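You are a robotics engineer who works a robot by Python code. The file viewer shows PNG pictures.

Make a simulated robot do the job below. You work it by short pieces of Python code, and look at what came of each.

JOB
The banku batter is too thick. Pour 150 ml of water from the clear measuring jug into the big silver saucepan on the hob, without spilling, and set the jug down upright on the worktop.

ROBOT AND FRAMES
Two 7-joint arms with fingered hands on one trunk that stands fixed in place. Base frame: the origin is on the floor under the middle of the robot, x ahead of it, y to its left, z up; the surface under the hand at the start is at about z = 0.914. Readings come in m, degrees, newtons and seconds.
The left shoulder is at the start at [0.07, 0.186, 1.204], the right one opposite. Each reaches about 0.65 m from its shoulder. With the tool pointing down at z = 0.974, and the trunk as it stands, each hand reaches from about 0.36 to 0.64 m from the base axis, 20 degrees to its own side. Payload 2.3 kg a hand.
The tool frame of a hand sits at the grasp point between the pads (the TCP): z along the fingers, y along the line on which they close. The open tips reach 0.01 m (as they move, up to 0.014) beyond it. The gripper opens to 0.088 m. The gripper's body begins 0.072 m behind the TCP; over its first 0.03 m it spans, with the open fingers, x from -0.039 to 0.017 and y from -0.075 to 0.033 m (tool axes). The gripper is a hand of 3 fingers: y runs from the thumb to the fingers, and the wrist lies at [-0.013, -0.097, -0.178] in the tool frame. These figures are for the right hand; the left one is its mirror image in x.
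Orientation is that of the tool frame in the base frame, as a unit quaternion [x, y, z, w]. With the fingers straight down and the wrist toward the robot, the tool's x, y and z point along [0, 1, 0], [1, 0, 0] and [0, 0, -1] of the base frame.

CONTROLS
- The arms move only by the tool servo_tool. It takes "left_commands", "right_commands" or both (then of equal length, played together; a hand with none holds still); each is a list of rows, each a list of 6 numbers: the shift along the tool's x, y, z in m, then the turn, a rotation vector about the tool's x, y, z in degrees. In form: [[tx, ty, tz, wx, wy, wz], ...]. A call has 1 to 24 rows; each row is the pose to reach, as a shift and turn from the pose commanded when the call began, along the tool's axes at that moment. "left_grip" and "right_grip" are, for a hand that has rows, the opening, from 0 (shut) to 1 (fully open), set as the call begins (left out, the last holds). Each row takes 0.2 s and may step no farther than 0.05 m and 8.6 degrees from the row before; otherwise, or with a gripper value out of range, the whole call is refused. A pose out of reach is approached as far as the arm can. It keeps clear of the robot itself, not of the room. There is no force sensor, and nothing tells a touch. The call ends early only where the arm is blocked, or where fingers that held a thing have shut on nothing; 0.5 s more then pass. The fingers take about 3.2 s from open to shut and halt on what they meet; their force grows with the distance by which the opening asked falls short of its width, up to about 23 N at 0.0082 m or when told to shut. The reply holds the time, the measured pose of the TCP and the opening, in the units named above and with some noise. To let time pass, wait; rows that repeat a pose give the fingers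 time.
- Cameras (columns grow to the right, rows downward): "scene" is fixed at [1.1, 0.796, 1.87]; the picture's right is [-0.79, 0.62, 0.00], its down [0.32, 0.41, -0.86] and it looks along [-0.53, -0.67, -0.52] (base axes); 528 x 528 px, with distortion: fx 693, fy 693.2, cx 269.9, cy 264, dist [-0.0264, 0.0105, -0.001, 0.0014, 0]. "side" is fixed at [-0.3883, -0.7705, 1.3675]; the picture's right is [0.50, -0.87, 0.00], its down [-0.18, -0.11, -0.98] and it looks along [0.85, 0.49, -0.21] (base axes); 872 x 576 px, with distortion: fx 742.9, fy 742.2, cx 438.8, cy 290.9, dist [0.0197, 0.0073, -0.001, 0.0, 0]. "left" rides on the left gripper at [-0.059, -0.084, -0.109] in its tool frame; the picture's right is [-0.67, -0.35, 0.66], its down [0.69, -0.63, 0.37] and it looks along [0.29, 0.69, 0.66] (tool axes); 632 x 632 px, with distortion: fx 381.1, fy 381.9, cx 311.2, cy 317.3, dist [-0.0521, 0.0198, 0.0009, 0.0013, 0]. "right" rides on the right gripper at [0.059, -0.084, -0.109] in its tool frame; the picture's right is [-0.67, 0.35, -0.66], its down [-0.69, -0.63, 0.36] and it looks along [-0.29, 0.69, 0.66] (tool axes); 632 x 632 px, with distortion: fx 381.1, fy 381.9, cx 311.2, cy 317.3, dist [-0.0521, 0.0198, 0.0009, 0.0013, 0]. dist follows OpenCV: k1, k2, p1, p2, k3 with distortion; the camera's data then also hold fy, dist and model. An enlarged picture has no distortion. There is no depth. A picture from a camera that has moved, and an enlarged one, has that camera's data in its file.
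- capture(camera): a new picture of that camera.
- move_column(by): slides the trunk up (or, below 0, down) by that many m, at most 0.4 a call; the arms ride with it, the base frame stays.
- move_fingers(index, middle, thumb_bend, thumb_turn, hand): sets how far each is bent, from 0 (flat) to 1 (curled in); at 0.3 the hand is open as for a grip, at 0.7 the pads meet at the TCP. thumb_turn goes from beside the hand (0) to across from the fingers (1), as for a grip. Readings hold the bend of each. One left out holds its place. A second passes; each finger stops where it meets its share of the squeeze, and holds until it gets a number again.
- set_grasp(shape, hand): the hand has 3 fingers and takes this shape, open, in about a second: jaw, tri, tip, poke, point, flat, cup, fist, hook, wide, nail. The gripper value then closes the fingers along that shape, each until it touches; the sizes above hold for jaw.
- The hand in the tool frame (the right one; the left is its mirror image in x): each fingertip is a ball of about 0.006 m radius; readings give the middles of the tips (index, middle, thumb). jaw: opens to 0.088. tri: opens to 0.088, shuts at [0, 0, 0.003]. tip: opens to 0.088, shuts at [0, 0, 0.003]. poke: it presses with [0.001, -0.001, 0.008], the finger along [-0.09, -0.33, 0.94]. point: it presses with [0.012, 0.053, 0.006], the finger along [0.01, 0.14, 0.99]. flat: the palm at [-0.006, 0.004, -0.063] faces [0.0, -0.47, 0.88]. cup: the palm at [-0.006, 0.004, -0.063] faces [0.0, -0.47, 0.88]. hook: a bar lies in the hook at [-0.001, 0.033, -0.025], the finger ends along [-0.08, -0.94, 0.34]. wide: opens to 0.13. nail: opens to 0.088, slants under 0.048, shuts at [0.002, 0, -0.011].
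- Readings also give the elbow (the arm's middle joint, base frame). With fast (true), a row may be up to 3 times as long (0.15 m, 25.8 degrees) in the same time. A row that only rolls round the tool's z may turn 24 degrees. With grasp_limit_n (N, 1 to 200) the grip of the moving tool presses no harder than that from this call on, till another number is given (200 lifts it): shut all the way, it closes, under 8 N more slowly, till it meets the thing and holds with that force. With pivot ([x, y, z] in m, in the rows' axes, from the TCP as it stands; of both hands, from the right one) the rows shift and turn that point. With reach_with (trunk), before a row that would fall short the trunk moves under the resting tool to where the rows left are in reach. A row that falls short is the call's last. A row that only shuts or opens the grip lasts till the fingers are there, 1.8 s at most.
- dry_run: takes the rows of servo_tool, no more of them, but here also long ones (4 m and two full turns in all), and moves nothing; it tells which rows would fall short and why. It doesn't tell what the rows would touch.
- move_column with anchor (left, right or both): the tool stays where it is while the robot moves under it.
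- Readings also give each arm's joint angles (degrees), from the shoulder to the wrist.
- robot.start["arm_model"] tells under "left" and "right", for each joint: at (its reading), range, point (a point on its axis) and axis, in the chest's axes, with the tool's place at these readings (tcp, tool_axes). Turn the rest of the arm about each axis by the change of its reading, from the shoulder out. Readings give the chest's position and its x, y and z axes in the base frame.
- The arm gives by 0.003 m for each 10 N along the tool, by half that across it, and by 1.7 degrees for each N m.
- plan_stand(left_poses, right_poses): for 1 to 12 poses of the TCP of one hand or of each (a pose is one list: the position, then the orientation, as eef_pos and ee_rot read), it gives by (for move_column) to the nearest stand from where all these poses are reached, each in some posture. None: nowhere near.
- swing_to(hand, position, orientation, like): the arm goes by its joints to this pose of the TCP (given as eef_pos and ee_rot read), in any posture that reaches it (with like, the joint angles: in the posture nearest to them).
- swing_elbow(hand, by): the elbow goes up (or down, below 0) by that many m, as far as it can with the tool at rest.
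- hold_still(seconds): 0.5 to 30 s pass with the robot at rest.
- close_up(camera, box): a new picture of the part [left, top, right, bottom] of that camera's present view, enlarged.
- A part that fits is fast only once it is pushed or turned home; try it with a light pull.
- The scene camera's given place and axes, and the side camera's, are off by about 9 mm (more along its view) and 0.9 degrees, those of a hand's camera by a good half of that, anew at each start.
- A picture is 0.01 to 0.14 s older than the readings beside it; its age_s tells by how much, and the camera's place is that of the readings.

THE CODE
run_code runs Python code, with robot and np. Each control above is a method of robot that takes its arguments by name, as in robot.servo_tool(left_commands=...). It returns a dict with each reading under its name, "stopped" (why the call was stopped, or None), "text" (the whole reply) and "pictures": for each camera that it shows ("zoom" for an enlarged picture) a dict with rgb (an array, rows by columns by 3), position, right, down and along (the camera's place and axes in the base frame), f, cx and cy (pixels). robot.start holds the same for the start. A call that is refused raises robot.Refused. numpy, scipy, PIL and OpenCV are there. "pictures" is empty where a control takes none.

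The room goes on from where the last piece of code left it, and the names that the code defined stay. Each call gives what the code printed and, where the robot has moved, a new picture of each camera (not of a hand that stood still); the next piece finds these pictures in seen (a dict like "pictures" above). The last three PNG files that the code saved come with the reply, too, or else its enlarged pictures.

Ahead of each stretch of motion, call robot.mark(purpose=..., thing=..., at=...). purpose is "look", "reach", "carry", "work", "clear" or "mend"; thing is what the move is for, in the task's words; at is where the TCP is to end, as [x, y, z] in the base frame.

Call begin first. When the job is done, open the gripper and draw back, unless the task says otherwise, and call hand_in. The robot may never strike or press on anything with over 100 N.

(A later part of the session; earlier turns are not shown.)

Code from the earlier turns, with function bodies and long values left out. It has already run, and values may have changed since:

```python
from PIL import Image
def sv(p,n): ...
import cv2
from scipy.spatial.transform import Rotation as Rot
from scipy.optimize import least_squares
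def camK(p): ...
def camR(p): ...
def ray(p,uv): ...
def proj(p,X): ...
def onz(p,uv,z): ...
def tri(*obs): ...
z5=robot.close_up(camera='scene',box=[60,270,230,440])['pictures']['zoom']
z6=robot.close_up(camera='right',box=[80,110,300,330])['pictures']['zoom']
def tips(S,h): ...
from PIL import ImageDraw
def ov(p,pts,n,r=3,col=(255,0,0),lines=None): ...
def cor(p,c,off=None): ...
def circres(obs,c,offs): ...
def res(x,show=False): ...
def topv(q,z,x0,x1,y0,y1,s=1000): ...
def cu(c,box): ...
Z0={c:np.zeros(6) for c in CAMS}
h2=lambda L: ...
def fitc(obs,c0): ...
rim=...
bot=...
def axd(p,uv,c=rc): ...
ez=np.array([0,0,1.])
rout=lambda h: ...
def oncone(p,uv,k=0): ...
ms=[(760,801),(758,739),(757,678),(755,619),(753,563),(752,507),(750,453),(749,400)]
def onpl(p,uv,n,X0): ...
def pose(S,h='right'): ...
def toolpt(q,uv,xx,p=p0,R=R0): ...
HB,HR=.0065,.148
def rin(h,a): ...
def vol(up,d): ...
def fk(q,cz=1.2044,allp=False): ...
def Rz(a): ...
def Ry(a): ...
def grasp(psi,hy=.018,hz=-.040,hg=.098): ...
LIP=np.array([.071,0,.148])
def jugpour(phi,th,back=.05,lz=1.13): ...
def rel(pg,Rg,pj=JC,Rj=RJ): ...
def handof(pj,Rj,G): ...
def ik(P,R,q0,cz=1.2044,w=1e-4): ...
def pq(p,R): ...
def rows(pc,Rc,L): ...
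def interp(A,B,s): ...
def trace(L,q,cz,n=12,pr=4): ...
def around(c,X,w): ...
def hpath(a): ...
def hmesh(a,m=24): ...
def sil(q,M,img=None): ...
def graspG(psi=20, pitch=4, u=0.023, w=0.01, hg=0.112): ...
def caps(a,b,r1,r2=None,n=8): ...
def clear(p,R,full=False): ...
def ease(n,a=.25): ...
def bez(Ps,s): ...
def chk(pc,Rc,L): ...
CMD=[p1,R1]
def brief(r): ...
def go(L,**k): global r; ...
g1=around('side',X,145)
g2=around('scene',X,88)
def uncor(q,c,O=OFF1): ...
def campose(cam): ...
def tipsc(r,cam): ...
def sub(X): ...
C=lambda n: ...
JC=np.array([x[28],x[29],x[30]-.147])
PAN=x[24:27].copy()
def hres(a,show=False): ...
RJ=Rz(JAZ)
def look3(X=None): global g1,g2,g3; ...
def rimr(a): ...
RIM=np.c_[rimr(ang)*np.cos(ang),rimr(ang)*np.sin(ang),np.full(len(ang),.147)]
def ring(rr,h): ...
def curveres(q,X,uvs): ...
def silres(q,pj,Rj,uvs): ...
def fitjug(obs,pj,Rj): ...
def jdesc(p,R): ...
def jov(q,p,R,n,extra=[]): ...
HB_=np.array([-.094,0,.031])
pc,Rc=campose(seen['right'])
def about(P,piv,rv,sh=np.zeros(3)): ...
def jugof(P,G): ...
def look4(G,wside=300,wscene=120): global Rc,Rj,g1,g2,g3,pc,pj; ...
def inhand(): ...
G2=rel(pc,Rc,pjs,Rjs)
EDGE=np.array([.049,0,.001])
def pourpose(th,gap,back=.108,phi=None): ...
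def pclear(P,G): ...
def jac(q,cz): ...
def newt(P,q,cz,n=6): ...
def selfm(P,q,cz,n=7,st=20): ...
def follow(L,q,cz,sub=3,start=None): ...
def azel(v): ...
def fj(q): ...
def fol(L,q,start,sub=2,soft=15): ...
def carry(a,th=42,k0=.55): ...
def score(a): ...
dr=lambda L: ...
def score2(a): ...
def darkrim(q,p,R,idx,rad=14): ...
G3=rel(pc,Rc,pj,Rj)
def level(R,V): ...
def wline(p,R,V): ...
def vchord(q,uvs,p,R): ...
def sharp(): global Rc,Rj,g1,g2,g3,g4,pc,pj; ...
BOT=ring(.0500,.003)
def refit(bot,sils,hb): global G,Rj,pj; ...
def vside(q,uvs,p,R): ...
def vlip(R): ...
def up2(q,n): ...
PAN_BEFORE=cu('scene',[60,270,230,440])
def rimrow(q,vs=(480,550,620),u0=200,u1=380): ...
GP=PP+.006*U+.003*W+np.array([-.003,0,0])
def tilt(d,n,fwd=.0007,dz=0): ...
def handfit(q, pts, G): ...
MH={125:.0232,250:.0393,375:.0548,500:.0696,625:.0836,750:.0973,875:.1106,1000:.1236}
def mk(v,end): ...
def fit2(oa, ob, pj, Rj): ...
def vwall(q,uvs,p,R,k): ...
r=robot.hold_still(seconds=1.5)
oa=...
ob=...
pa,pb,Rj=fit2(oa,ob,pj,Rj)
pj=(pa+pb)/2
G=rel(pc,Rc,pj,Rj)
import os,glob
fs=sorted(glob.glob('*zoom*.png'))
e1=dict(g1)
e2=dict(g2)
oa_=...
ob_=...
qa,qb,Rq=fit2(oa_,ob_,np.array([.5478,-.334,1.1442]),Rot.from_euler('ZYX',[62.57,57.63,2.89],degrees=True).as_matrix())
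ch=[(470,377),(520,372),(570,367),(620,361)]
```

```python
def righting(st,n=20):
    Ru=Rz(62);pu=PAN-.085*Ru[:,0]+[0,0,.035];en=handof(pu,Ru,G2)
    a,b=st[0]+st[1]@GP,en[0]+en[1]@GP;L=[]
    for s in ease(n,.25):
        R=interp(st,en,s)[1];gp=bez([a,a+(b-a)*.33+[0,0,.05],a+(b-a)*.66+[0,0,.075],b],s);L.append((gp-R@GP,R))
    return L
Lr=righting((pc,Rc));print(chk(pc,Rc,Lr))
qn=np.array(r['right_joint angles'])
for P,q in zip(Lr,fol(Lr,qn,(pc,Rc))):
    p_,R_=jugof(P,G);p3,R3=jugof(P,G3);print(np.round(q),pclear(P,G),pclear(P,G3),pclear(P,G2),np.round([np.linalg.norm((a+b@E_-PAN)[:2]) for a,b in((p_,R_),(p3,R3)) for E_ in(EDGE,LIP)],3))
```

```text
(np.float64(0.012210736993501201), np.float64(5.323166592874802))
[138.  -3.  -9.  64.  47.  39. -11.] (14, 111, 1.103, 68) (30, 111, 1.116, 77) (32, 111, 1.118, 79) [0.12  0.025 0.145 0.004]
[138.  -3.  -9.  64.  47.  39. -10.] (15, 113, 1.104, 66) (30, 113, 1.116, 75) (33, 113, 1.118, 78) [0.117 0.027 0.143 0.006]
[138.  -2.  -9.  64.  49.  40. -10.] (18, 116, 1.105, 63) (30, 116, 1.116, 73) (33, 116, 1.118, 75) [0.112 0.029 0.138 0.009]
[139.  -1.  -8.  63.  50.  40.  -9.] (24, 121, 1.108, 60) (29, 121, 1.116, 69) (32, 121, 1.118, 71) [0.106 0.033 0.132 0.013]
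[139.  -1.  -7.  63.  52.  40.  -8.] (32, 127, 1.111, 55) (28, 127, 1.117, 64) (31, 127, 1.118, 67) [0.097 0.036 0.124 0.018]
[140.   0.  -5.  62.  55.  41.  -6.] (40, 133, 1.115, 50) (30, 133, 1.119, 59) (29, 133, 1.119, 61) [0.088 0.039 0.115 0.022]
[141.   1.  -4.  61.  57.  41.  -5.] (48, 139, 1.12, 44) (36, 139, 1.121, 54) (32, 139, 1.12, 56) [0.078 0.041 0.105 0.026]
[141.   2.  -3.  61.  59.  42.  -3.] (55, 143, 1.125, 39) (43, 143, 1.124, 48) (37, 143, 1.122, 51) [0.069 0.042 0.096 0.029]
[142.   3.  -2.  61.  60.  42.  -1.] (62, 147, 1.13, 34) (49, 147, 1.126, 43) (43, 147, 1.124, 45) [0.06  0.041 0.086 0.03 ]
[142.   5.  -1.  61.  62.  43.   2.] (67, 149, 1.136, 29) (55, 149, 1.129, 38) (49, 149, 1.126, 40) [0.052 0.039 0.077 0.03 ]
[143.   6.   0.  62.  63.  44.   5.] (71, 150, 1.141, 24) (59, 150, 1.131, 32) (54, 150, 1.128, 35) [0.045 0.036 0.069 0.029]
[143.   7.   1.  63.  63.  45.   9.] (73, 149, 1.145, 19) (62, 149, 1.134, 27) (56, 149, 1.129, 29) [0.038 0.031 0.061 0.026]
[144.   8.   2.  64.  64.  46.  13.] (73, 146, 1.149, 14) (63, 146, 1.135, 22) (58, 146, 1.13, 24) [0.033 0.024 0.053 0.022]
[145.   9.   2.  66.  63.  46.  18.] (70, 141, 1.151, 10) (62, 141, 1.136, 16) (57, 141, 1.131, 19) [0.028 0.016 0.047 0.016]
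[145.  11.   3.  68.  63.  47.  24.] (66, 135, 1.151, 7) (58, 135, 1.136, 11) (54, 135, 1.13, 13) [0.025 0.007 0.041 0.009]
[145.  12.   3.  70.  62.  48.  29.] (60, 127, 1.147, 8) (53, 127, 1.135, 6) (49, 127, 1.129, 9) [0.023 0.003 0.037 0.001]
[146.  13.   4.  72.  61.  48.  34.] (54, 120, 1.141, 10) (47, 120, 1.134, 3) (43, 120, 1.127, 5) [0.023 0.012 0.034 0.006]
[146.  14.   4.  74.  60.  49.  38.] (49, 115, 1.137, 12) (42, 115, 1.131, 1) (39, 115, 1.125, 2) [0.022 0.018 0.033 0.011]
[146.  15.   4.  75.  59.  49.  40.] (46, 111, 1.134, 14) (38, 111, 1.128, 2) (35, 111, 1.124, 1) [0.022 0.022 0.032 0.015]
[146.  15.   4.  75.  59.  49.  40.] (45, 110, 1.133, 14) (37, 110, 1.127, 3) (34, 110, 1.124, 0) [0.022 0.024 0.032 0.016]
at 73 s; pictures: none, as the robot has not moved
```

```python
def righting(st,n=20):
    Ru=Rz(62);pu=PAN-.13*Ru[:,0]+[0,0,.032];en=handof(pu,Ru,G2)
    a,b=st[0]+st[1]@GP,en[0]+en[1]@GP;L=[]
    for s in ease(n,.25):
        R=interp(st,en,s)[1];gp=bez([a,a+(b-a)*.28+[0,0,.05],a+(b-a)*.62+[0,0,.065],b],s);L.append((gp-R@GP,R))
    return L
assert min(pclear(P,g_)[0] for P in righting((pc,Rc))[2:] for g_ in(G,G2,G3))>13
tilt(.9,3,fwd=.003,dz=0)
r=robot.hold_still(seconds=1.3);print(r['t'])
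f1=around('side',pj+Rj@[.01,0,.075],190);f2=around('scene',pj+Rj@[.012,0,.10],92)
POURED=tuple(CMD);GPOUR=G
Lr=righting(tuple(CMD))
robot.mark(purpose='work',thing='clear measuring jug',at=[float(v) for v in Lr[-1][0]])
go(Lr)
G=G3
raw=robot.capture(camera='right')['pictures']['right'];g3=cor(raw,'right');pc,Rc=campose(raw);pj,Rj=jugof((pc,Rc),G);jdesc(pj,Rj)
g1=around('side',pj+Rj@[-.01,0,.07],220);g2=around('scene',pj+Rj@[0,0,.075],116)
jov(g1,pj,Rj,'g1.png');jov(g2,pj,Rj,'g2.png');sv(f1,'g3.png')
```

```text
{'t': 77.1, 'stopped': None, 'right_eef_pos': [0.6369, -0.2855, 1.2619], 'right_ee_rot': [0.737, 0.335, 0.451, 0.375], 'right_gripper_width': 0.0, 'right_bend': [1.0, 1.0, 0.77, 0.12], 'right_fingertips': [[0.0056, -0.0035, -0.0545], [-0.0084, -0.0017, -0.0571], [0.0414, 0.0394, -0.0357]], 'right_joint angles': [138.0, -2.9, -10.0, 65.5, 45.5, 39.5, -10.5], 'right_elbow': [0.2405, -0.1786, 1.2669], 'chest position': [0.0047, 0.001, 1.1135]}
["right joints allow a turn about the tool's z of: [40.0, -100.0]"]
err mm [0.6 0.  3.4] deg [-0.22 -0.05 -0.41]
78.4
{'t': 83.4, 'stopped': None, 'right_eef_pos': [0.5583, -0.4224, 1.2496], 'right_ee_rot': [0.632, -0.137, 0.762, -0.013], 'right_gripper_width': 0.0, 'right_bend': [1.0, 1.0, 0.77, 0.13], 'right_fingertips': [[0.0054, -0.0034, -0.0536], [-0.0082, -0.0019, -0.0563], [0.0414, 0.0394, -0.0357]], 'right_joint angles': [150.9, 23.7, 2.4, 81.1, 48.4, 48.9, 43.2], 'right_elbow': [0.1944, -0.277, 1.2848], 'chest position': [0.006, -0.0002, 1.1131]}
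["right joints allow a turn about the tool's z of: [200.0, -360.0]"]
err mm [-0.7 -0.5  1.9] deg [-0.25 -0.38 -0.54]
base [ 0.5508 -0.3295  1.1282] yaw,pitch,roll [60.64 -2.35  1.07] tilt 2.58 lowest 1.126 lip [ 0.585  -0.2743  1.279 ]
at 83 s; pictures: scene, right, side, g1.png, g2.png, g3.png
```

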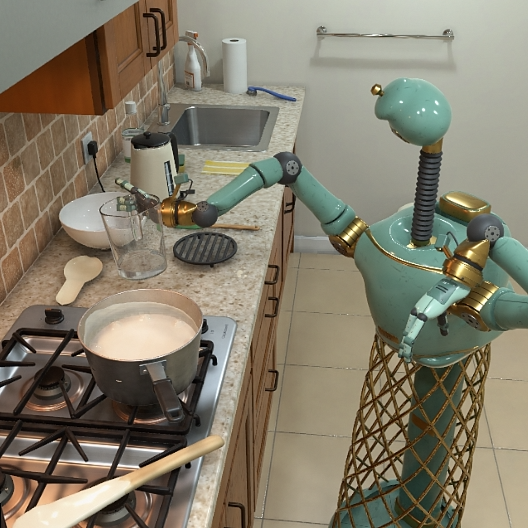

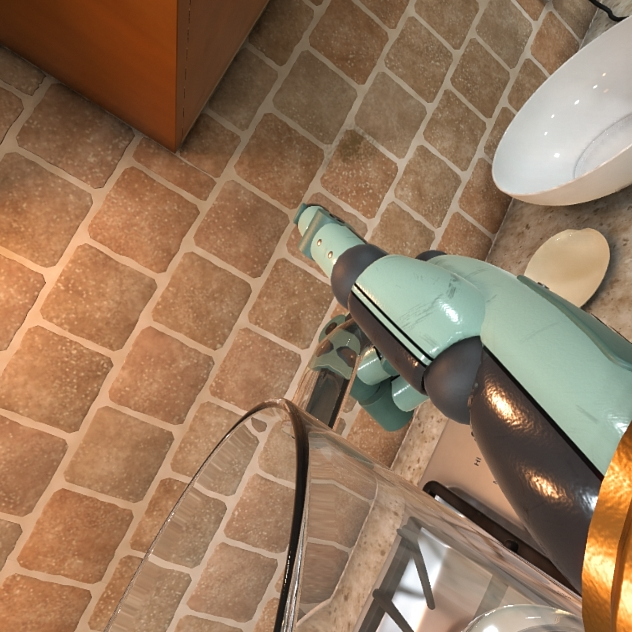

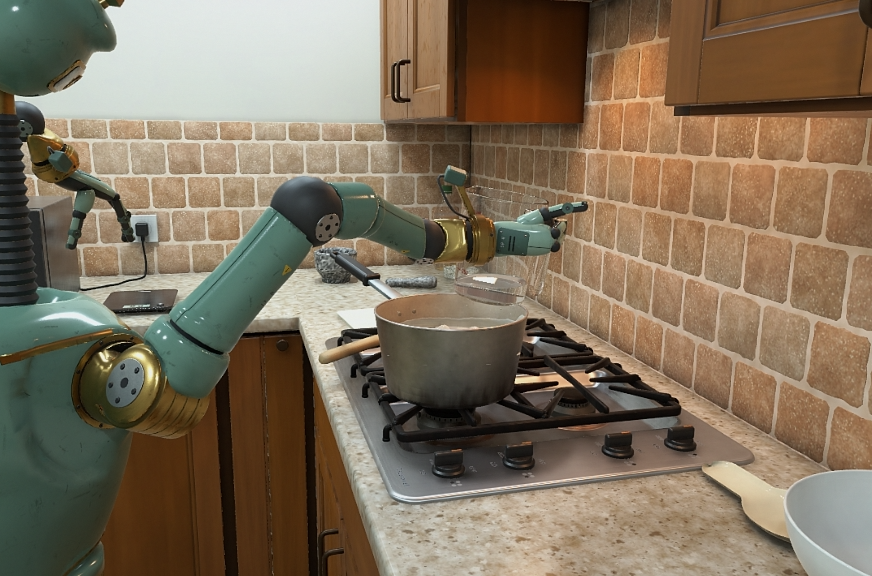

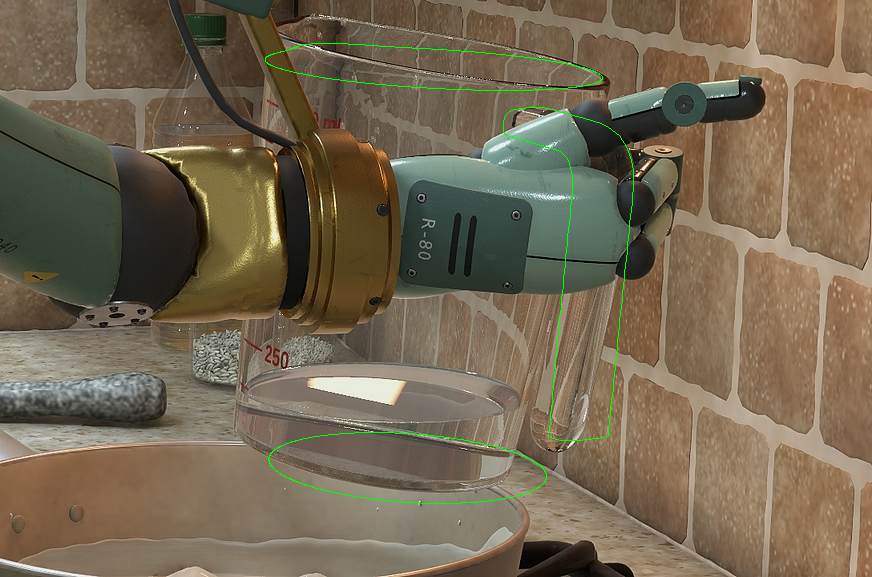

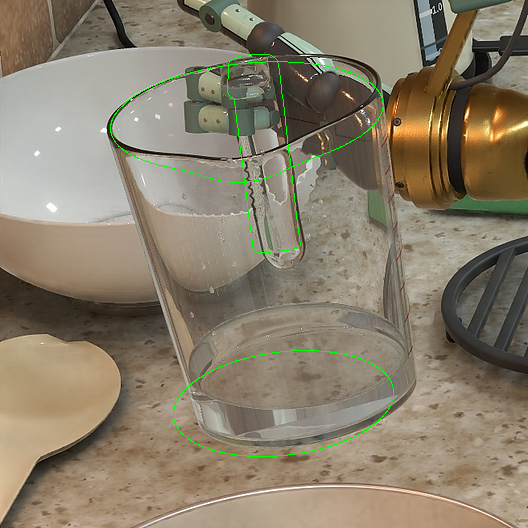

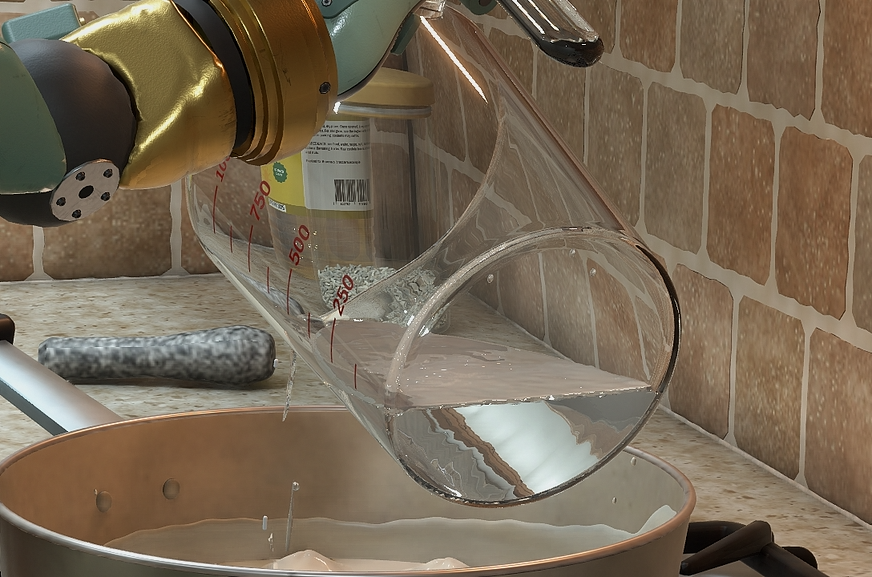

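```python
raw=robot.capture(camera='right')['pictures']['right'];g3=cor(raw,'right');pc,Rc=campose(raw);print(rimrow(g3,u0=150))
g1=around('side',pj+Rj@[0,.008,.025],110);g2=around('scene',pj+Rj@[0,.003,.078],100)
sv(g1,'g1.png');up2(g2,'g2.png')
```

```text
[301, 292, 279]
at 83 s; pictures: g1.png, g2.png
```

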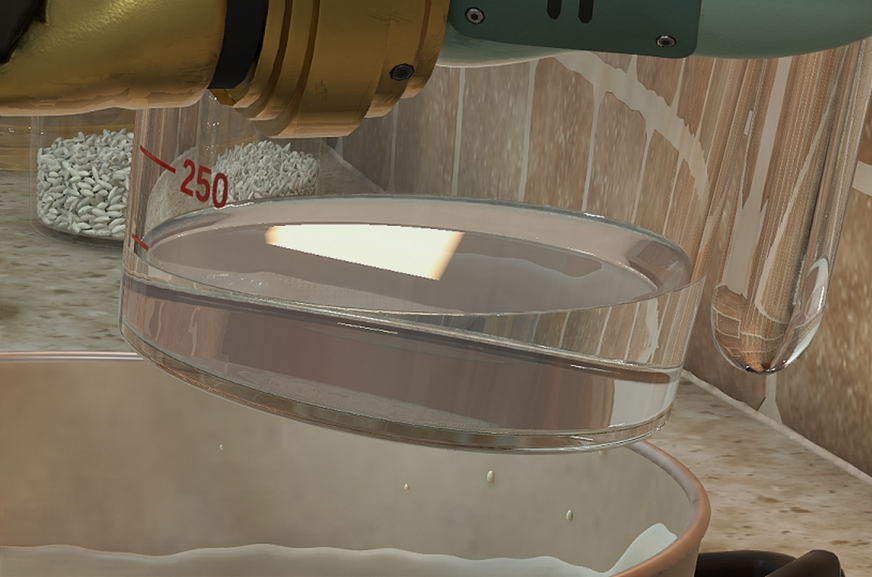

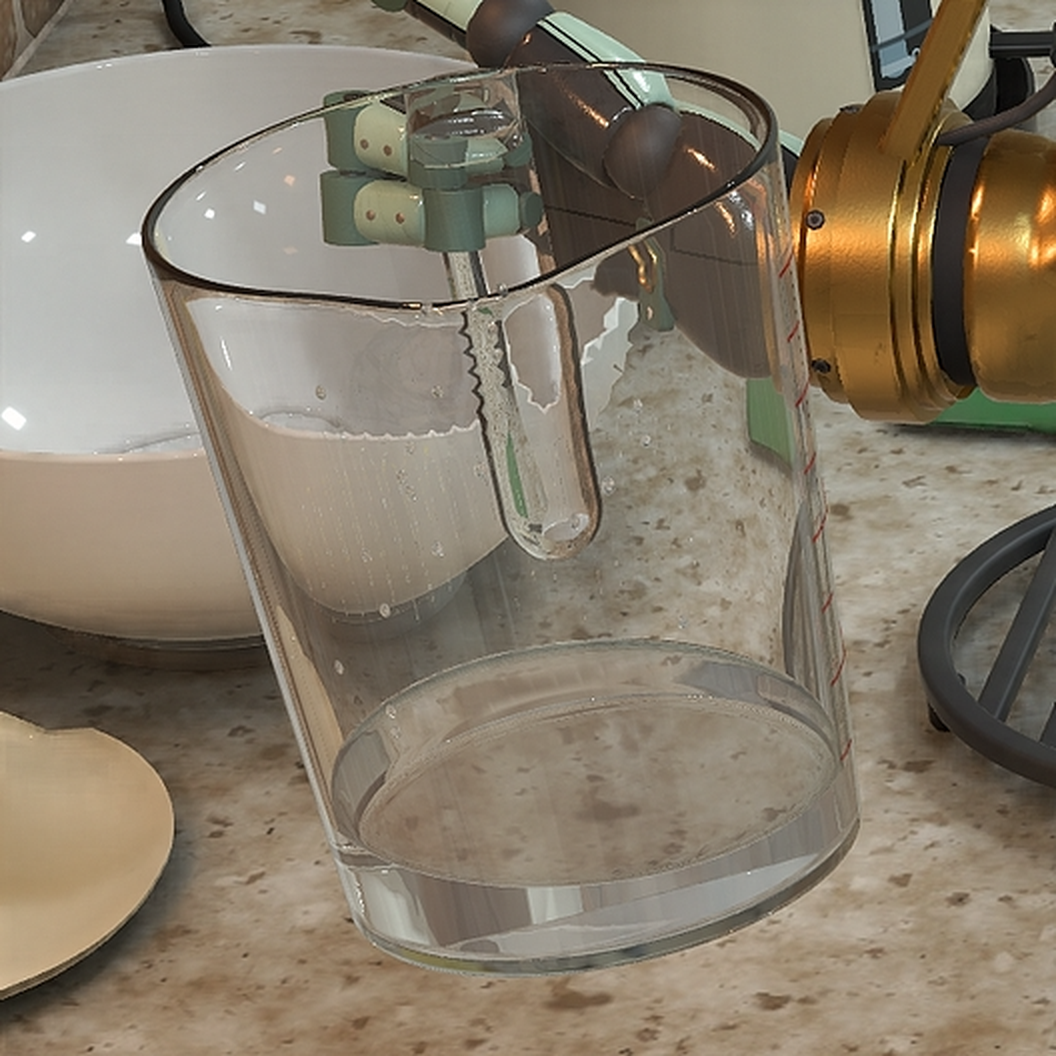

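```python
oa=[(g1,BOT,[(122,337),(160,370),(230,400),(320,425),(420,444),(520,454),(600,451),(655,434)]),(g1,'s',[(121,300),(132,160),(690,350),(712,245)]),(g1,HB_,(760,368)),
(g1,mk(125,0),(134,237)),(g1,mk(125,1),(148,249)),(g1,mk(250,0),(140,148)),(g1,mk(250,1),(175,172))]
ob=[(g2,RIM,h2([(148,235),(165,195),(220,153),(300,116),(380,94),(560,68),(680,70),(745,92),(773,135),(745,178),(680,216),(600,255),(520,286),(440,304),(380,302),(300,296),(220,286),(170,268)])),
(g2,BOT,h2([(370,938),(420,966),(500,976),(600,970),(700,948),(780,911),(840,862)])),(g2,'s',h2([(165,320),(245,580),(340,880),(800,300),(832,580),(858,800)])),(g2,HB_,h2([(555,553)])[0])]
for v,uv in zip(range(125,1001,125),h2([(840,761),(832,687),(823,613),(813,544),(804,475),(796,407),(787,342),(778,279)])): ob.append((g2,mk(v,0),uv))
pa,pb,Rj=fit2(oa,ob,pj+[0,.012,.005],Rot.from_euler('ZYX',[61,-8,5],degrees=True).as_matrix());pj=(pa+pb)/2;jdesc(pj,Rj);print(pa-pb);G=G4=rel(pc,Rc,pj,Rj);inhand()
print('side near',vwall(g1,[(200,285),(300,306),(400,314),(500,315),(600,308),(660,295)],pa,Rj,-1),'far',vwall(g1,[(200,209),(280,197),(380,193),(480,198),(580,212),(650,232)],pa,Rj,1))
print('scene near',vwall(g2,h2([(400,868),(480,886),(560,886),(640,877),(720,854),(790,815)]),pb,Rj,-1),'far',vwall(g2,h2([(400,694),(480,659),(560,641),(640,639),(720,651),(790,676)]),pb,Rj,1))
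# the same measure on the first pictures
q1,q2,q3=C('j2'),C('j3'),C('j5')
oa_=[(q1,BOT,bot[0][1]),(q1,'s',[(82,10),(84,200),(87,350)]),(q1,HB_,(678,532)),(C('j1'),RIM,rim[0][1])]+[(q3,mk(125*(i+1),1),uv) for i,uv in enumerate([(319,537),(333,478),(319,381),(333,327),(318,235),(332,184),(317,97),(332,48)])]
ob_=[(q2,RIM,rim[1][1]+h2([(300,350),(370,392),(440,400),(550,373)])),(q2,BOT,bot[1][1])]+[(q2,mk(125*(i+1),0),uv) for i,uv in enumerate(h2(ms))]
qa,qb,Rq=fit2(oa_,ob_,JC,RJ);jdesc(qa,Rq)
print('start side near',vwall(q1,[(220,289),(300,318),(380,334),(460,340),(520,338),(580,328)],qa,Rq,-1),'far',vwall(q1,[(220,71),(300,65),(380,72),(460,90),(540,121)],qa,Rq,1))
print('start scene near',vwall(q2,h2([(720,740),(660,766),(580,782),(510,786),(440,779),(380,762)]),qb,Rq,-1),'far',vwall(q2,h2([(440,578),(510,557),(580,551),(660,557),(720,578)]),qb,Rq,1))
```

```text
res [ 0.1  0.1  0.2  0.3  0.1 -0.2 -0.3 -0.2 -0.2  0.1  0.8  0.  -0.1  0.9
  0.5 -0.   0.2 -0.3  0.8  0.1  0.1 -0.3 -0.  -0.  -0.2 -0.4 -0.   0.3
 -0.2  0.3  0.3  0.   0.5 -0.   1.2  0.9  0.4 -0.  -0.1 -0.3  1.   0.4
  0.4  0.1 -0.3  0.   0.3  0.8  0.5 -0.3  0.3  0.1  0.2  0.7  0.1 -0.3
 -0.5 -0.5 -0.7 -0.5 -0.5 -0.2 -0.8 -0.1 -0.5 -0.1 -0.2  0.1 -0.2  0.3
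 -0.4 -0.4 -0.4 -0.1]
base [ 0.5451 -0.3165  1.1352] yaw,pitch,roll [63.32 -6.43  5.22] tilt 8.28 lowest 1.1281 lip [ 0.5814 -0.2742  1.2896]
[-0.0028 -0.0029 -0.0008]
0.08 x,u,w [-0.036   0.0052 -0.0006]
0.1 x,u,w [-0.0164  0.006   0.0037]
0.12 x,u,w [0.0031 0.0068 0.0079]
e,n,z in x,u,w [[-0.155   0.178   0.9717]
 [-0.7049 -0.7089  0.0174]
 [ 0.6919 -0.6823  0.2354]]
[ 0.0054 -0.0021  0.0118]
[-0.0082 -0.002   0.0087]
[0.0414 0.0441 0.0074]
side near [136, 131, 130, 128, 125, 123] far [145, 146, 145, 142, 138, 133]
scene near [133, 139, 146, 147, 148, 149] far [125, 128, 132, 131, 129, 134]
res [-0.   0.5  0.4  0.4  0.1  0.3  0.3  0.2 -0.2  0.1  0.1 -0.2 -0.3  0.4
  0.5  0.  -0.1 -0.2  0.1  0.1  0.1 -0.1 -0.2 -0.6 -0.3 -0.1 -0.2 -0.2
 -0.2  0.5 -0.8  0.3 -0.8  0.3 -0.7  0.2 -0.7  0.3 -0.2  0.3 -0.1  0.3
 -0.   0.2  0.2  0.1  0.1  0.  -0.2 -0.5  0.1  0.  -0.2  0.2  0.7  0.1
  0.2  0.6  0.8 -0.9 -0.5 -0.2  0.9  0.5 -0.1  0.6  0.6  0.8  0.7  0.6
 -0.3 -0.3 -1.  -0.2 -1.  -0.4 -0.9 -0.3 -0.7 -0.1 -0.6 -0.2 -0.4 -0.1
 -0.3 -0.2 -0.3 -0.2 -0.1  0.1]
base [ 0.389  -0.61    0.9111] yaw,pitch,roll [44.97  0.07  0.05] tilt 0.09 lowest 0.911 lip [ 0.4395 -0.5598  1.059 ]
start side near [276, 276, 277, 277, 275, 270] far [276, 276, 274, 272, 269]
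start scene near [270, 271, 275, 275, 274, 268] far [265, 272, 271, 271, 264]
at 83 s; pictures: none, as the robot has not moved
```

```python
oa_=[(f1,BOT,[(384,427),(398,465),(435,494),(485,507),(545,496),(605,461),(652,410),(679,345),(675,292),(651,253)]),(f1,'s',[(212,256),(292,344),(368,429),(628,222)]),(f1,HB_,(585,62))]
for v,a_,b_ in[(125,(355,388),(356,365)),(250,(330,363),(334,319)),(375,(308,337),(309,315)),(500,(287,314),(291,270)),(625,(267,291),(268,269)),(750,(248,271),(251,227)),(875,(231,251),(231,228))]: oa_+=[(f1,mk(v,0),a_),(f1,mk(v,1),b_)]
qj,Rq=jugof(POURED,GPOUR);jdesc(qj,Rq)
qb=qj+[.001,-.001,0]
for rad in(12,6):
    ob_=[(f2,RIM,darkrim(f2,qb,Rq,list(range(40,690,20)),rad))];qa,qb,Rq=fit2(oa_,ob_,qj,Rq)
jdesc(qa,Rq);print(vlip(Rq))
ch=[(450,405),(520,400),(570,396),(620,392)];print('side chord',vside(f1,ch,qa,Rq),vchord(f1,ch,qa,Rq))
jov(f2,qb,Rq,'o1.png',[wline(qb,Rq,130),ring(.0481,HB)@Rq.T+qb])
s2=cu('side',[400,380,640,540]);sv(s2,'o2.png')
PAN_NOW=cu('scene',[60,270,230,440])
A=np.concatenate([np.asarray(q['rgb'])[120:270,80:430] for q in(z5,PAN_NOW)]).astype('uint8');Image.fromarray(A).resize((1050,900),Image.LANCZOS).save('o3.png')
```

```text
base [ 0.5332 -0.3335  1.1497] yaw,pitch,roll [71.85 68.5  16.21] tilt 69.4 lowest 1.1038 lip [ 0.6217 -0.196   1.1357]
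res [ 1.1  0.8 -0.4 -0.1 -0.2 -0.5 -0.3  0.1  0.2  0.8 -0.8 -0.8 -0.5  0.3
 -0.8 -1.6  0.1 -0.6 -0.2  0.8  0.4 -1.2  0.   0.6  0.3 -0.9 -0.1  0.1
  0.2 -1.1 -0.3  0.4  0.4 -0.7 -0.1  0.2  0.4 -1.   0.1  0.2  0.1 -1.
 -0.1  0.  -0.   0.8  0.6 -0.2  0.1  0.1 -0.1 -0.1 -0.1 -0.1 -0.2 -0.2
 -0.1  0.3  0.8  0.4  0.  -0.2  0.2  0.1  0.5 -0.1  0.1  0.   0.  -0.1
  0.  -0.1 -0.  -0.   0.1 -0.  -0.1  0.6  0.6]
res [ 1.1  0.8 -0.4 -0.1 -0.2 -0.5 -0.3  0.1  0.2  0.8 -0.7 -0.8 -0.5  0.3
 -0.8 -1.5  0.1 -0.6 -0.2  0.8  0.4 -1.1  0.   0.6  0.3 -0.9 -0.1  0.1
  0.2 -1.1 -0.3  0.4  0.4 -0.7 -0.1  0.2  0.4 -1.   0.1  0.2  0.1 -1.
 -0.1  0.  -0.   0.8  0.7 -0.2  0.1  0.1 -0.1 -0.1 -0.1 -0.1 -0.1 -0.1
 -0.1  0.2  0.8  0.1 -0.2  0.1  0.1  0.5  0.   0.2  0.   0.  -0.1  0.
 -0.1 -0.  -0.   0.1 -0.  -0.1  0.5  0.6]
base [ 0.534  -0.3321  1.1529] yaw,pitch,roll [70.17 68.2  14.64] tilt 68.94 lowest 1.1071 lip [ 0.6233 -0.1949  1.1401]
96.65516365674877
side chord [142, 136, 133, 131] [124, 119, 116, 114]
at 83 s; pictures: o1.png, o2.png, o3.png
```

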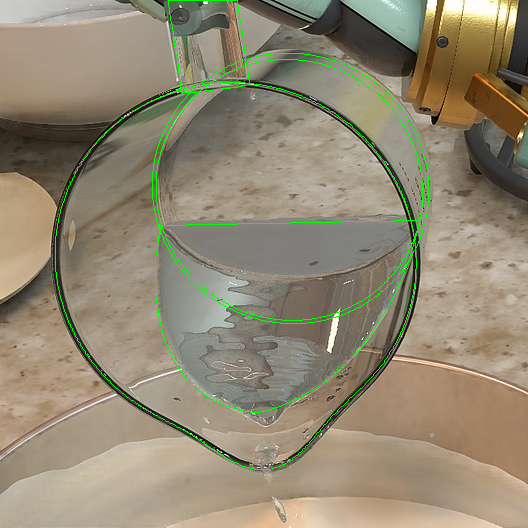

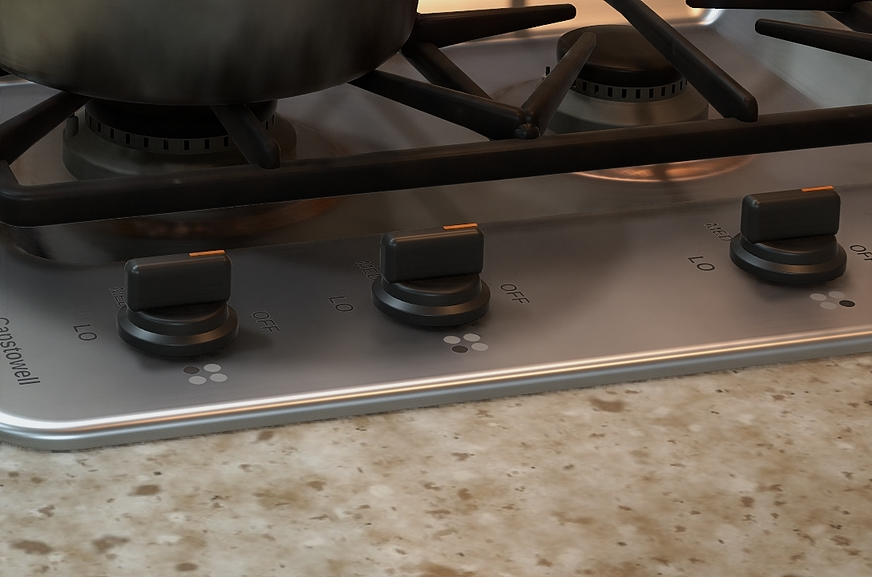

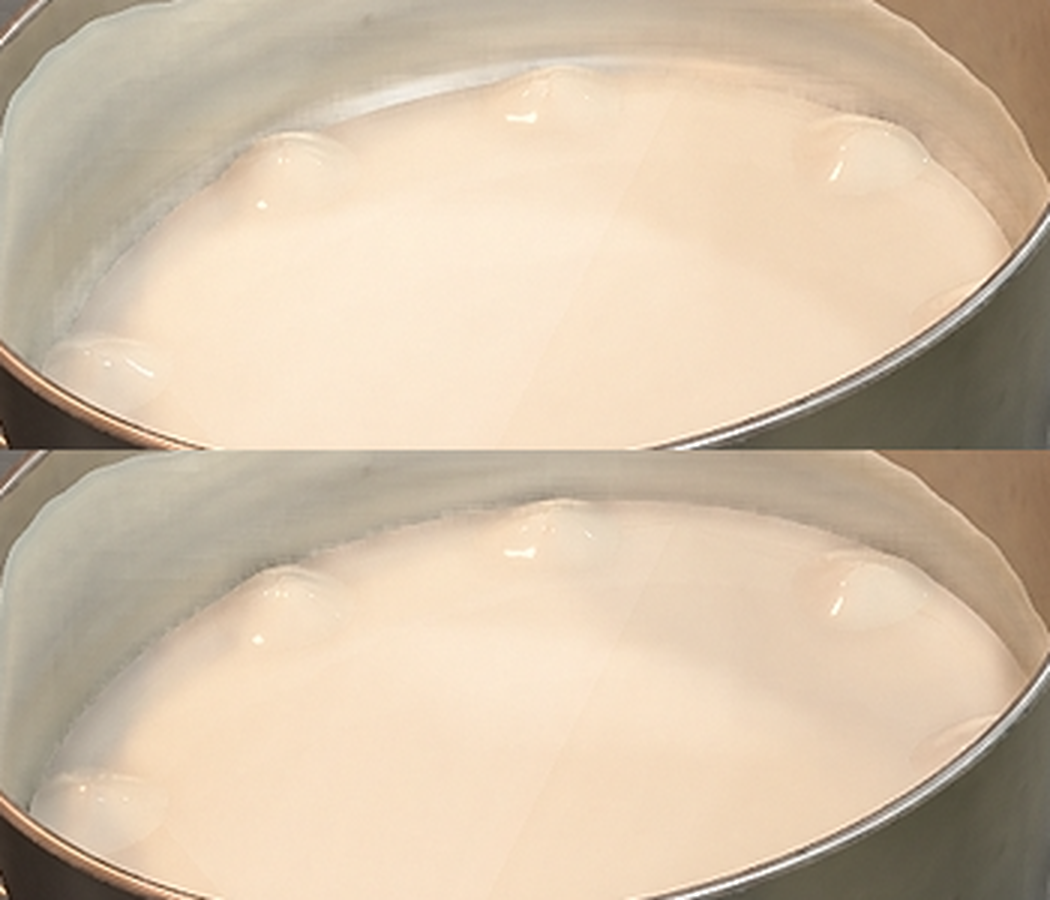

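```python
Z5,Z6=cor(z5,'scene'),cor(z6,'right')
def gray(q): return np.asarray(q['rgb']).astype('float32').mean(2)
def shift(A,B,c,w=9,g=(0,-5)):
    hp=lambda I:cv2.GaussianBlur(I,(0,0),.8)-cv2.GaussianBlur(I,(0,0),3)
    A,B=hp(A),hp(B);T=cv2.getRectSubPix(A,(2*w+1,2*w+1),c);best=(-1,)
    for dx in np.arange(-2.5,2.5,.1):
        for dy in np.arange(-2,2,.05):
            S_=cv2.getRectSubPix(B,(2*w+1,2*w+1),(c[0]+g[0]+dx,c[1]+g[1]+dy));k=np.corrcoef(T.ravel(),S_.ravel())[0,1]
            if k>best[0]: best=(k,g[0]+dx,g[1]+dy)
    return np.round(best,2)
lum=[(80+521/3,120+118/3),(80+262/3,120+205/3),(80+835/3,120+172/3),(80+143/3,120+370/3)]
SH=[]
for ref in(z5,PAN_BEFORE):
    s_=[shift(gray(ref),gray(PAN_NOW),c,7) for c in lum];SH.append(s_);print(s_,shift(gray(ref),gray(PAN_NOW),(265,315),14,(0,0)))
cv=lambda L,o:[(80+(u+.5)/3-.5,120+(v-o+.5)/3-.5) for u,v in L]
b0=cv([(85,305),(140,238),(200,188),(360,118),(430,97),(960,180),(1000,235)],0)
b1=cv([(70,735),(130,667),(200,613),(340,548),(440,520),(660,503),(760,515),(960,597),(1010,655)],450)
c0_,e=fitc([(Z5,b0),(Z6,[(270,205),(370,245),(440,305),(471,380),(476,430)])],[.612,-.219,1.03,.108]);print(c0_,e)
print(tri((Z5,(253,146)),(Z6,(447,472))))
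def fitzr(L,q):
    s=least_squares(lambda c:circres([(q,'side',L)],np.r_[c0_[:2],c],Z0)*1000,c0_[2:],x_scale=.01);return s.x,np.round(s.fun,1)
print(fitzr(b0,Z5),fitzr(b1,PAN_NOW))
for s_ in SH:
  for c,s in zip(lum,s_):
    X=onz(Z5,c,c0_[2]+.002);rad=np.r_[X[:2]-c0_[:2],0]/c0_[3];d=(proj(Z5,X+(ez+.13*rad)*.001)-proj(Z5,X))[0];dz=s[2]/d[1];print(round(dz,2),round(dz*np.pi*c0_[3]**2*1000),round(d[0]*dz,2),s[1],end=' | ')
  print()
```

```text
[array([ 0.99, -0.4 , -5.  ]), array([ 0.96, -1.3 , -5.05]), array([ 0.99,  0.2 , -5.1 ]), array([ 0.37, -2.4 , -4.95])] [1. 0. 0.]
[array([ 0.99, -0.5 , -5.  ]), array([ 0.96, -1.2 , -5.1 ]), array([ 0.98,  0.2 , -5.1 ]), array([ 0.45, -2.4 , -5.1 ])] [1. 0. 0.]
[ 0.6126 -0.219   1.0293  0.1037] [ 0.4  0.4 -0.1  1.1  0.7 -1.  -0.3  2.3 -0.3 -3.9 -0.1  0.6]
(array([ 0.5841, -0.2989,  1.0544]), [0.0152, 0.0152])
(array([1.0275, 0.1049]), array([ 0.6,  0.1, -0.5,  0.5,  0.1, -1. ,  0.3])) (array([1.0317, 0.1086]), array([ 0.8,  0.7,  0.3,  0.2, -0. , -0.2, -0.4, -1.2, -0.2]))
3.88 131 -0.54 -0.4 | 3.98 134 -1.1 -1.3 | 4.0 135 0.09 0.2 | 4.04 136 -1.42 -2.4 | 
3.88 131 -0.54 -0.5 | 4.02 136 -1.12 -1.2 | 4.0 135 0.09 0.2 | 4.16 140 -1.47 -2.4 |
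at 83 s; pictures: none, as the robot has not moved
```

```python
def cone_hit(o,v,r0,k=.0645):
    a=v[0]**2+v[1]**2-(k*v[2])**2;b=2*(o[0]*v[0]+o[1]*v[1]-(r0+k*o[2])*k*v[2]);c=o[0]**2+o[1]**2-(r0+k*o[2])**2;D=b*b-4*a*c
    return None if D<0 else ((-b-np.sqrt(D))/(2*a),(-b+np.sqrt(D))/(2*a))
def refr(v,X,eta):
    n=np.r_[X[:2]/np.linalg.norm(X[:2]),-.0645];n/=np.linalg.norm(n);t=(v-(v@n)*n)*eta;return t-n*np.sqrt(max(1-t@t,0))
def vtrace(q,uvs,p,R,side,n=1.47,gap=0.):
    out=[]
    for uv in uvs:
        o,v=ray(q,uv);o=R.T@(o-p);v=R.T@v;X=o+v*cone_hit(o,v,.05)[0]
        if X[2]<.148:
            v=refr(v,X,1/n);o=X+v*cone_hit(X,v,.0477)[0];v=refr(v,o,n)
        X=o+v*cone_hit(o,v,.0477-gap)[side];out.append(vol(R[2],X@R[2]))
    return np.array(out)
H4,H6=C('g4'),C('g6')
mm=[((99,256),(97,300)),((137,253),(138,334)),((175,250),(175,298)),((214,247),(217,335)),((252,244),(252,296)),((291,241),(295,336)),((330,238),(331,293)),((370,235),(376,336))]
oh=[(H4,RIM,darkrim(H4,JC,RJ,list(range(50,680,14)),8)),(H6,'s',[(260,53),(400,20),(300,540),(450,570)])]
for i,(a_,b_) in enumerate(mm): oh+=[(H6,mk(125*(i+1),0),a_),(H6,mk(125*(i+1),1),b_)]
ph,Rh=fitjug(oh,JC,RJ);jdesc(ph,Rh)
Q_=Rot.from_rotvec(np.cross(Rh[:,2],ez)).as_matrix();H6u=dict(H6);H6u['position']=ph+Q_@(H6['position']-ph);H6u['right'],H6u['down'],H6u['along']=camR(H6)@Q_.T;Rhu=Q_@Rh
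oa_=[(q1,BOT,bot[0][1]),(q1,'s',[(82,10),(84,200),(87,350)]),(q1,HB_,(678,532)),(C('j1'),RIM,rim[0][1])]+[(q3,mk(125*(i+1),1),uv) for i,uv in enumerate([(319,537),(333,478),(319,381),(333,327),(318,235),(332,184),(317,97),(332,48)])]
ob_=[(q2,RIM,rim[1][1]+h2([(300,350),(370,392),(440,400),(550,373)])),(q2,BOT,bot[1][1])]+[(q2,mk(125*(i+1),0),uv) for i,uv in enumerate(h2(ms))]
qa,qb,Rq=fit2(oa_,ob_,JC,RJ)
sets=dict(hand0=(H6u,[(157,215),(152,280),(156,340),(172,405)],[(468,240),(473,285),(469,330)],ph,Rhu),
side0=(q1,[(220,289),(300,318),(380,334),(460,340),(520,338)],[(220,71),(300,65),(380,72),(460,90),(540,121)],qa,Rq),
scene0=(q2,h2([(720,740),(660,766),(580,782),(510,786),(440,779)]),h2([(440,578),(510,557),(580,551),(660,557),(720,578)]),qb,Rq),
side1=(g1,[(200,285),(300,306),(400,314),(500,315),(600,308)],[(200,209),(280,197),(380,193),(480,198),(580,212)],pa,Rj),
scene1=(g2,h2([(400,868),(480,886),(560,886),(640,877),(720,854),(790,815)]),h2([(400,694),(480,659),(560,641),(640,639),(720,651),(790,676)]),pb,Rj))
for gap in(0,.0005):
  for k,(q,nr,fr,p,R) in sets.items():
    a_,b_=vtrace(q,nr,p,R,0,gap=gap),vtrace(q,fr,p,R,1,gap=gap);print(gap,k,np.round(a_),np.round(b_),round((a_.mean()+b_.mean())/2,1))
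def mov(q,p,R,V,n,box,k):
    im=Image.fromarray(np.asarray(q['rgb']).astype('uint8')).crop(box);im=im.resize((im.width*k,im.height*k),Image.LANCZOS);d=ImageDraw.Draw(im)
    for X,col in[(wline(p,R,V)[::3],(0,255,0)),(np.array([mk(v,e) for v in MH for e in(0,1)])@R.T+p,(0,0,255)),(BOT[::12]@R.T+p,(255,255,0))]:
        for u,v in (proj(q,X)-box[:2]+.5)*k-.5: d.ellipse([u-1,v-1,u+1,v+1],fill=col)
    im.save(n)
mov(q2,qb,Rq,272,'o1.png',(140,250,420,480),4);mov(g2,pb,Rj,136,'o2.png',(150,290,440,500),4)
```

```text
res [ 0.7  0.6  0.1  0.1 -0.1 -0.2 -0.3 -0.4 -0.4 -0.4 -0.3 -0.2 -0.3 -0.2
 -0.  -0.1 -0.   0.   0.2  0.1  0.4  0.9  1.1  0.3  0.1 -0.2 -0.1 -0.1
 -0.   0.  -0.1  0.2  0.2  0.3  0.2 -0.  -0.1 -0.  -0.1 -0.  -0.   0.
  0.3  0.5  0.5 -0.3 -1.2 -0.2  0.2 -0.1  1.7  0.1 -1.   0.1  1.7  0.2
 -0.8  0.3  1.6  0.1 -1.3  0.2  1.5  0.1 -1.1  0.2  1.5  0.1 -1.5  0.1
  1.4  0.1 -1.4  0.2  1.4  0.  -1.6  0.1  1.3  0.  -1.4]
base [ 0.3912 -0.608   0.911 ] yaw,pitch,roll [44.8   0.07  0.32] tilt 0.33 lowest 0.9107 lip [ 0.4423 -0.5584  1.0589]
res [-0.   0.5  0.4  0.4  0.1  0.3  0.3  0.2 -0.2  0.1  0.1 -0.2 -0.3  0.4
  0.5  0.  -0.1 -0.2  0.1  0.1  0.1 -0.1 -0.2 -0.6 -0.3 -0.1 -0.2 -0.2
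 -0.2  0.5 -0.8  0.3 -0.8  0.3 -0.7  0.2 -0.7  0.3 -0.2  0.3 -0.1  0.3
 -0.   0.2  0.2  0.1  0.1  0.  -0.2 -0.5  0.1  0.  -0.2  0.2  0.7  0.1
  0.2  0.6  0.8 -0.9 -0.5 -0.2  0.9  0.5 -0.1  0.6  0.6  0.8  0.7  0.6
 -0.3 -0.3 -1.  -0.2 -1.  -0.4 -0.9 -0.3 -0.7 -0.1 -0.6 -0.2 -0.4 -0.1
 -0.3 -0.2 -0.3 -0.2 -0.1  0.1]
0 hand0 [283. 289. 289. 290.] [279. 281. 274.] 282.9
0 side0 [282. 281. 282. 282. 281.] [281. 280. 278. 276. 274.] 279.6
0 scene0 [279. 277. 280. 280. 280.] [270. 276. 275. 276. 272.] 276.6
0 side1 [139. 133. 132. 130. 129.] [149. 148. 147. 144. 140.] 139.1
0 scene1 [142. 144. 150. 150. 152. 156.] [129. 131. 135. 134. 134. 143.] 141.8
0.0005 hand0 [277. 283. 283. 283.] [283. 285. 278.] 281.8
0.0005 side0 [279. 278. 279. 279. 278.] [283. 282. 280. 278. 276.] 279.4
0.0005 scene0 [275. 274. 278. 278. 277.] [273. 278. 277. 279. 275.] 276.5
0.0005 side1 [138. 132. 131. 129. 127.] [150. 149. 148. 145. 141.] 139.0
0.0005 scene1 [139. 141. 147. 148. 149. 153.] [131. 133. 137. 136. 137. 147.] 141.6
at 83 s; pictures: o1.png, o2.png
```

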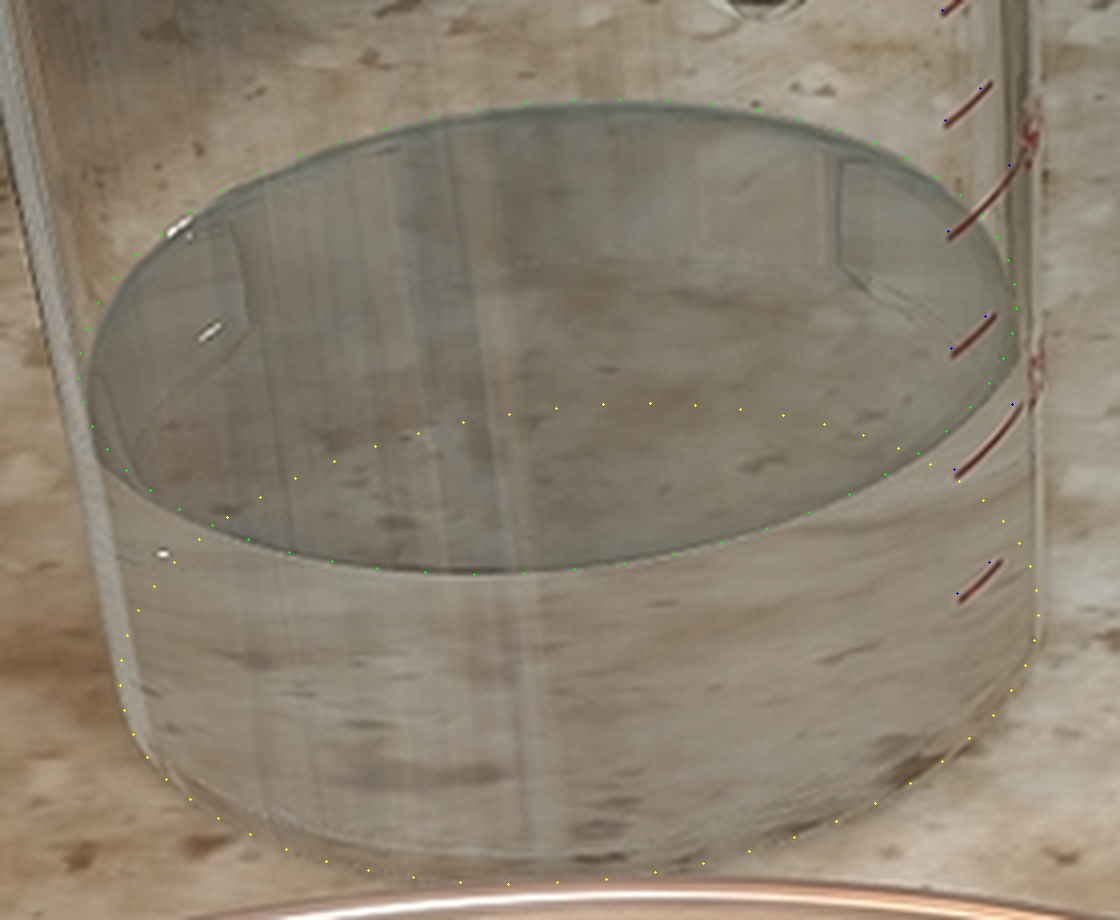

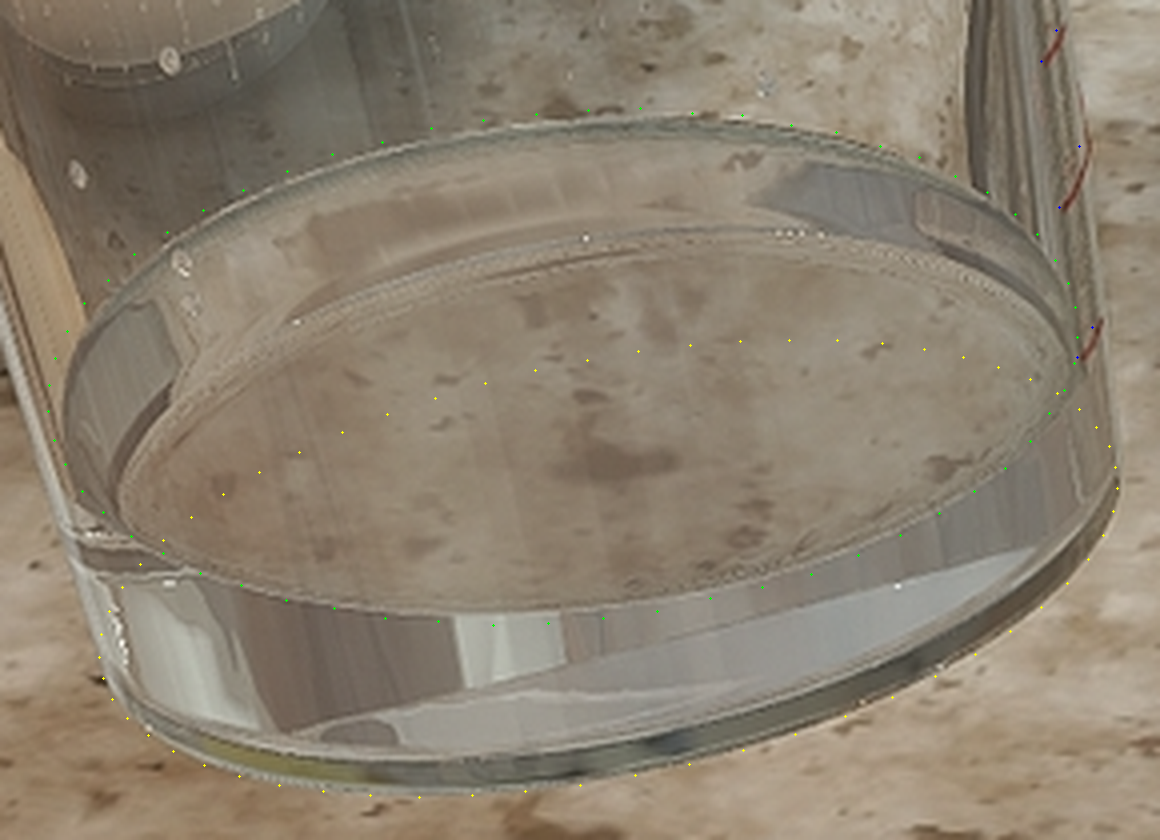

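```python
r=robot.hold_still(seconds=3.0);print(r['t'],r['right_fingertips'])
raw=robot.capture(camera='right')['pictures']['right'];g3=cor(raw,'right');pc,Rc=campose(raw);print(rimrow(g3,u0=150))
g1o,g2o=g1,g2
p_,R_=jugof((pc,Rc),G3)
g1=around('side',p_+R_@[0,.008,.025],110);g2=around('scene',p_+R_@[0,.003,.078],100)
print(g1['cx']-g1o['cx'],g1['cy']-g1o['cy'],g2['cx']-g2o['cx'],g2['cy']-g2o['cy'])
sv(g1,'g1.png');up2(g2,'g2.png');mov(g2,pb,Rj,136,'o2.png',(150,290,440,500),4)
PAN_NOW=cu('scene',[60,270,230,440]);print([shift(gray(z5),gray(PAN_NOW),c,7) for c in lum[:3]])
```

```text
86.4 [[0.0054, -0.0034, -0.0536], [-0.0082, -0.0019, -0.0563], [0.0414, 0.0394, -0.0357]]
[304, 298, 286]
0.0 0.0 0.0 0.0
[array([ 0.99, -0.5 , -5.  ]), array([ 0.96, -1.3 , -5.05]), array([ 0.98,  0.2 , -5.15])]
at 86 s; pictures: scene, side, g1.png, g2.png, o2.png
```

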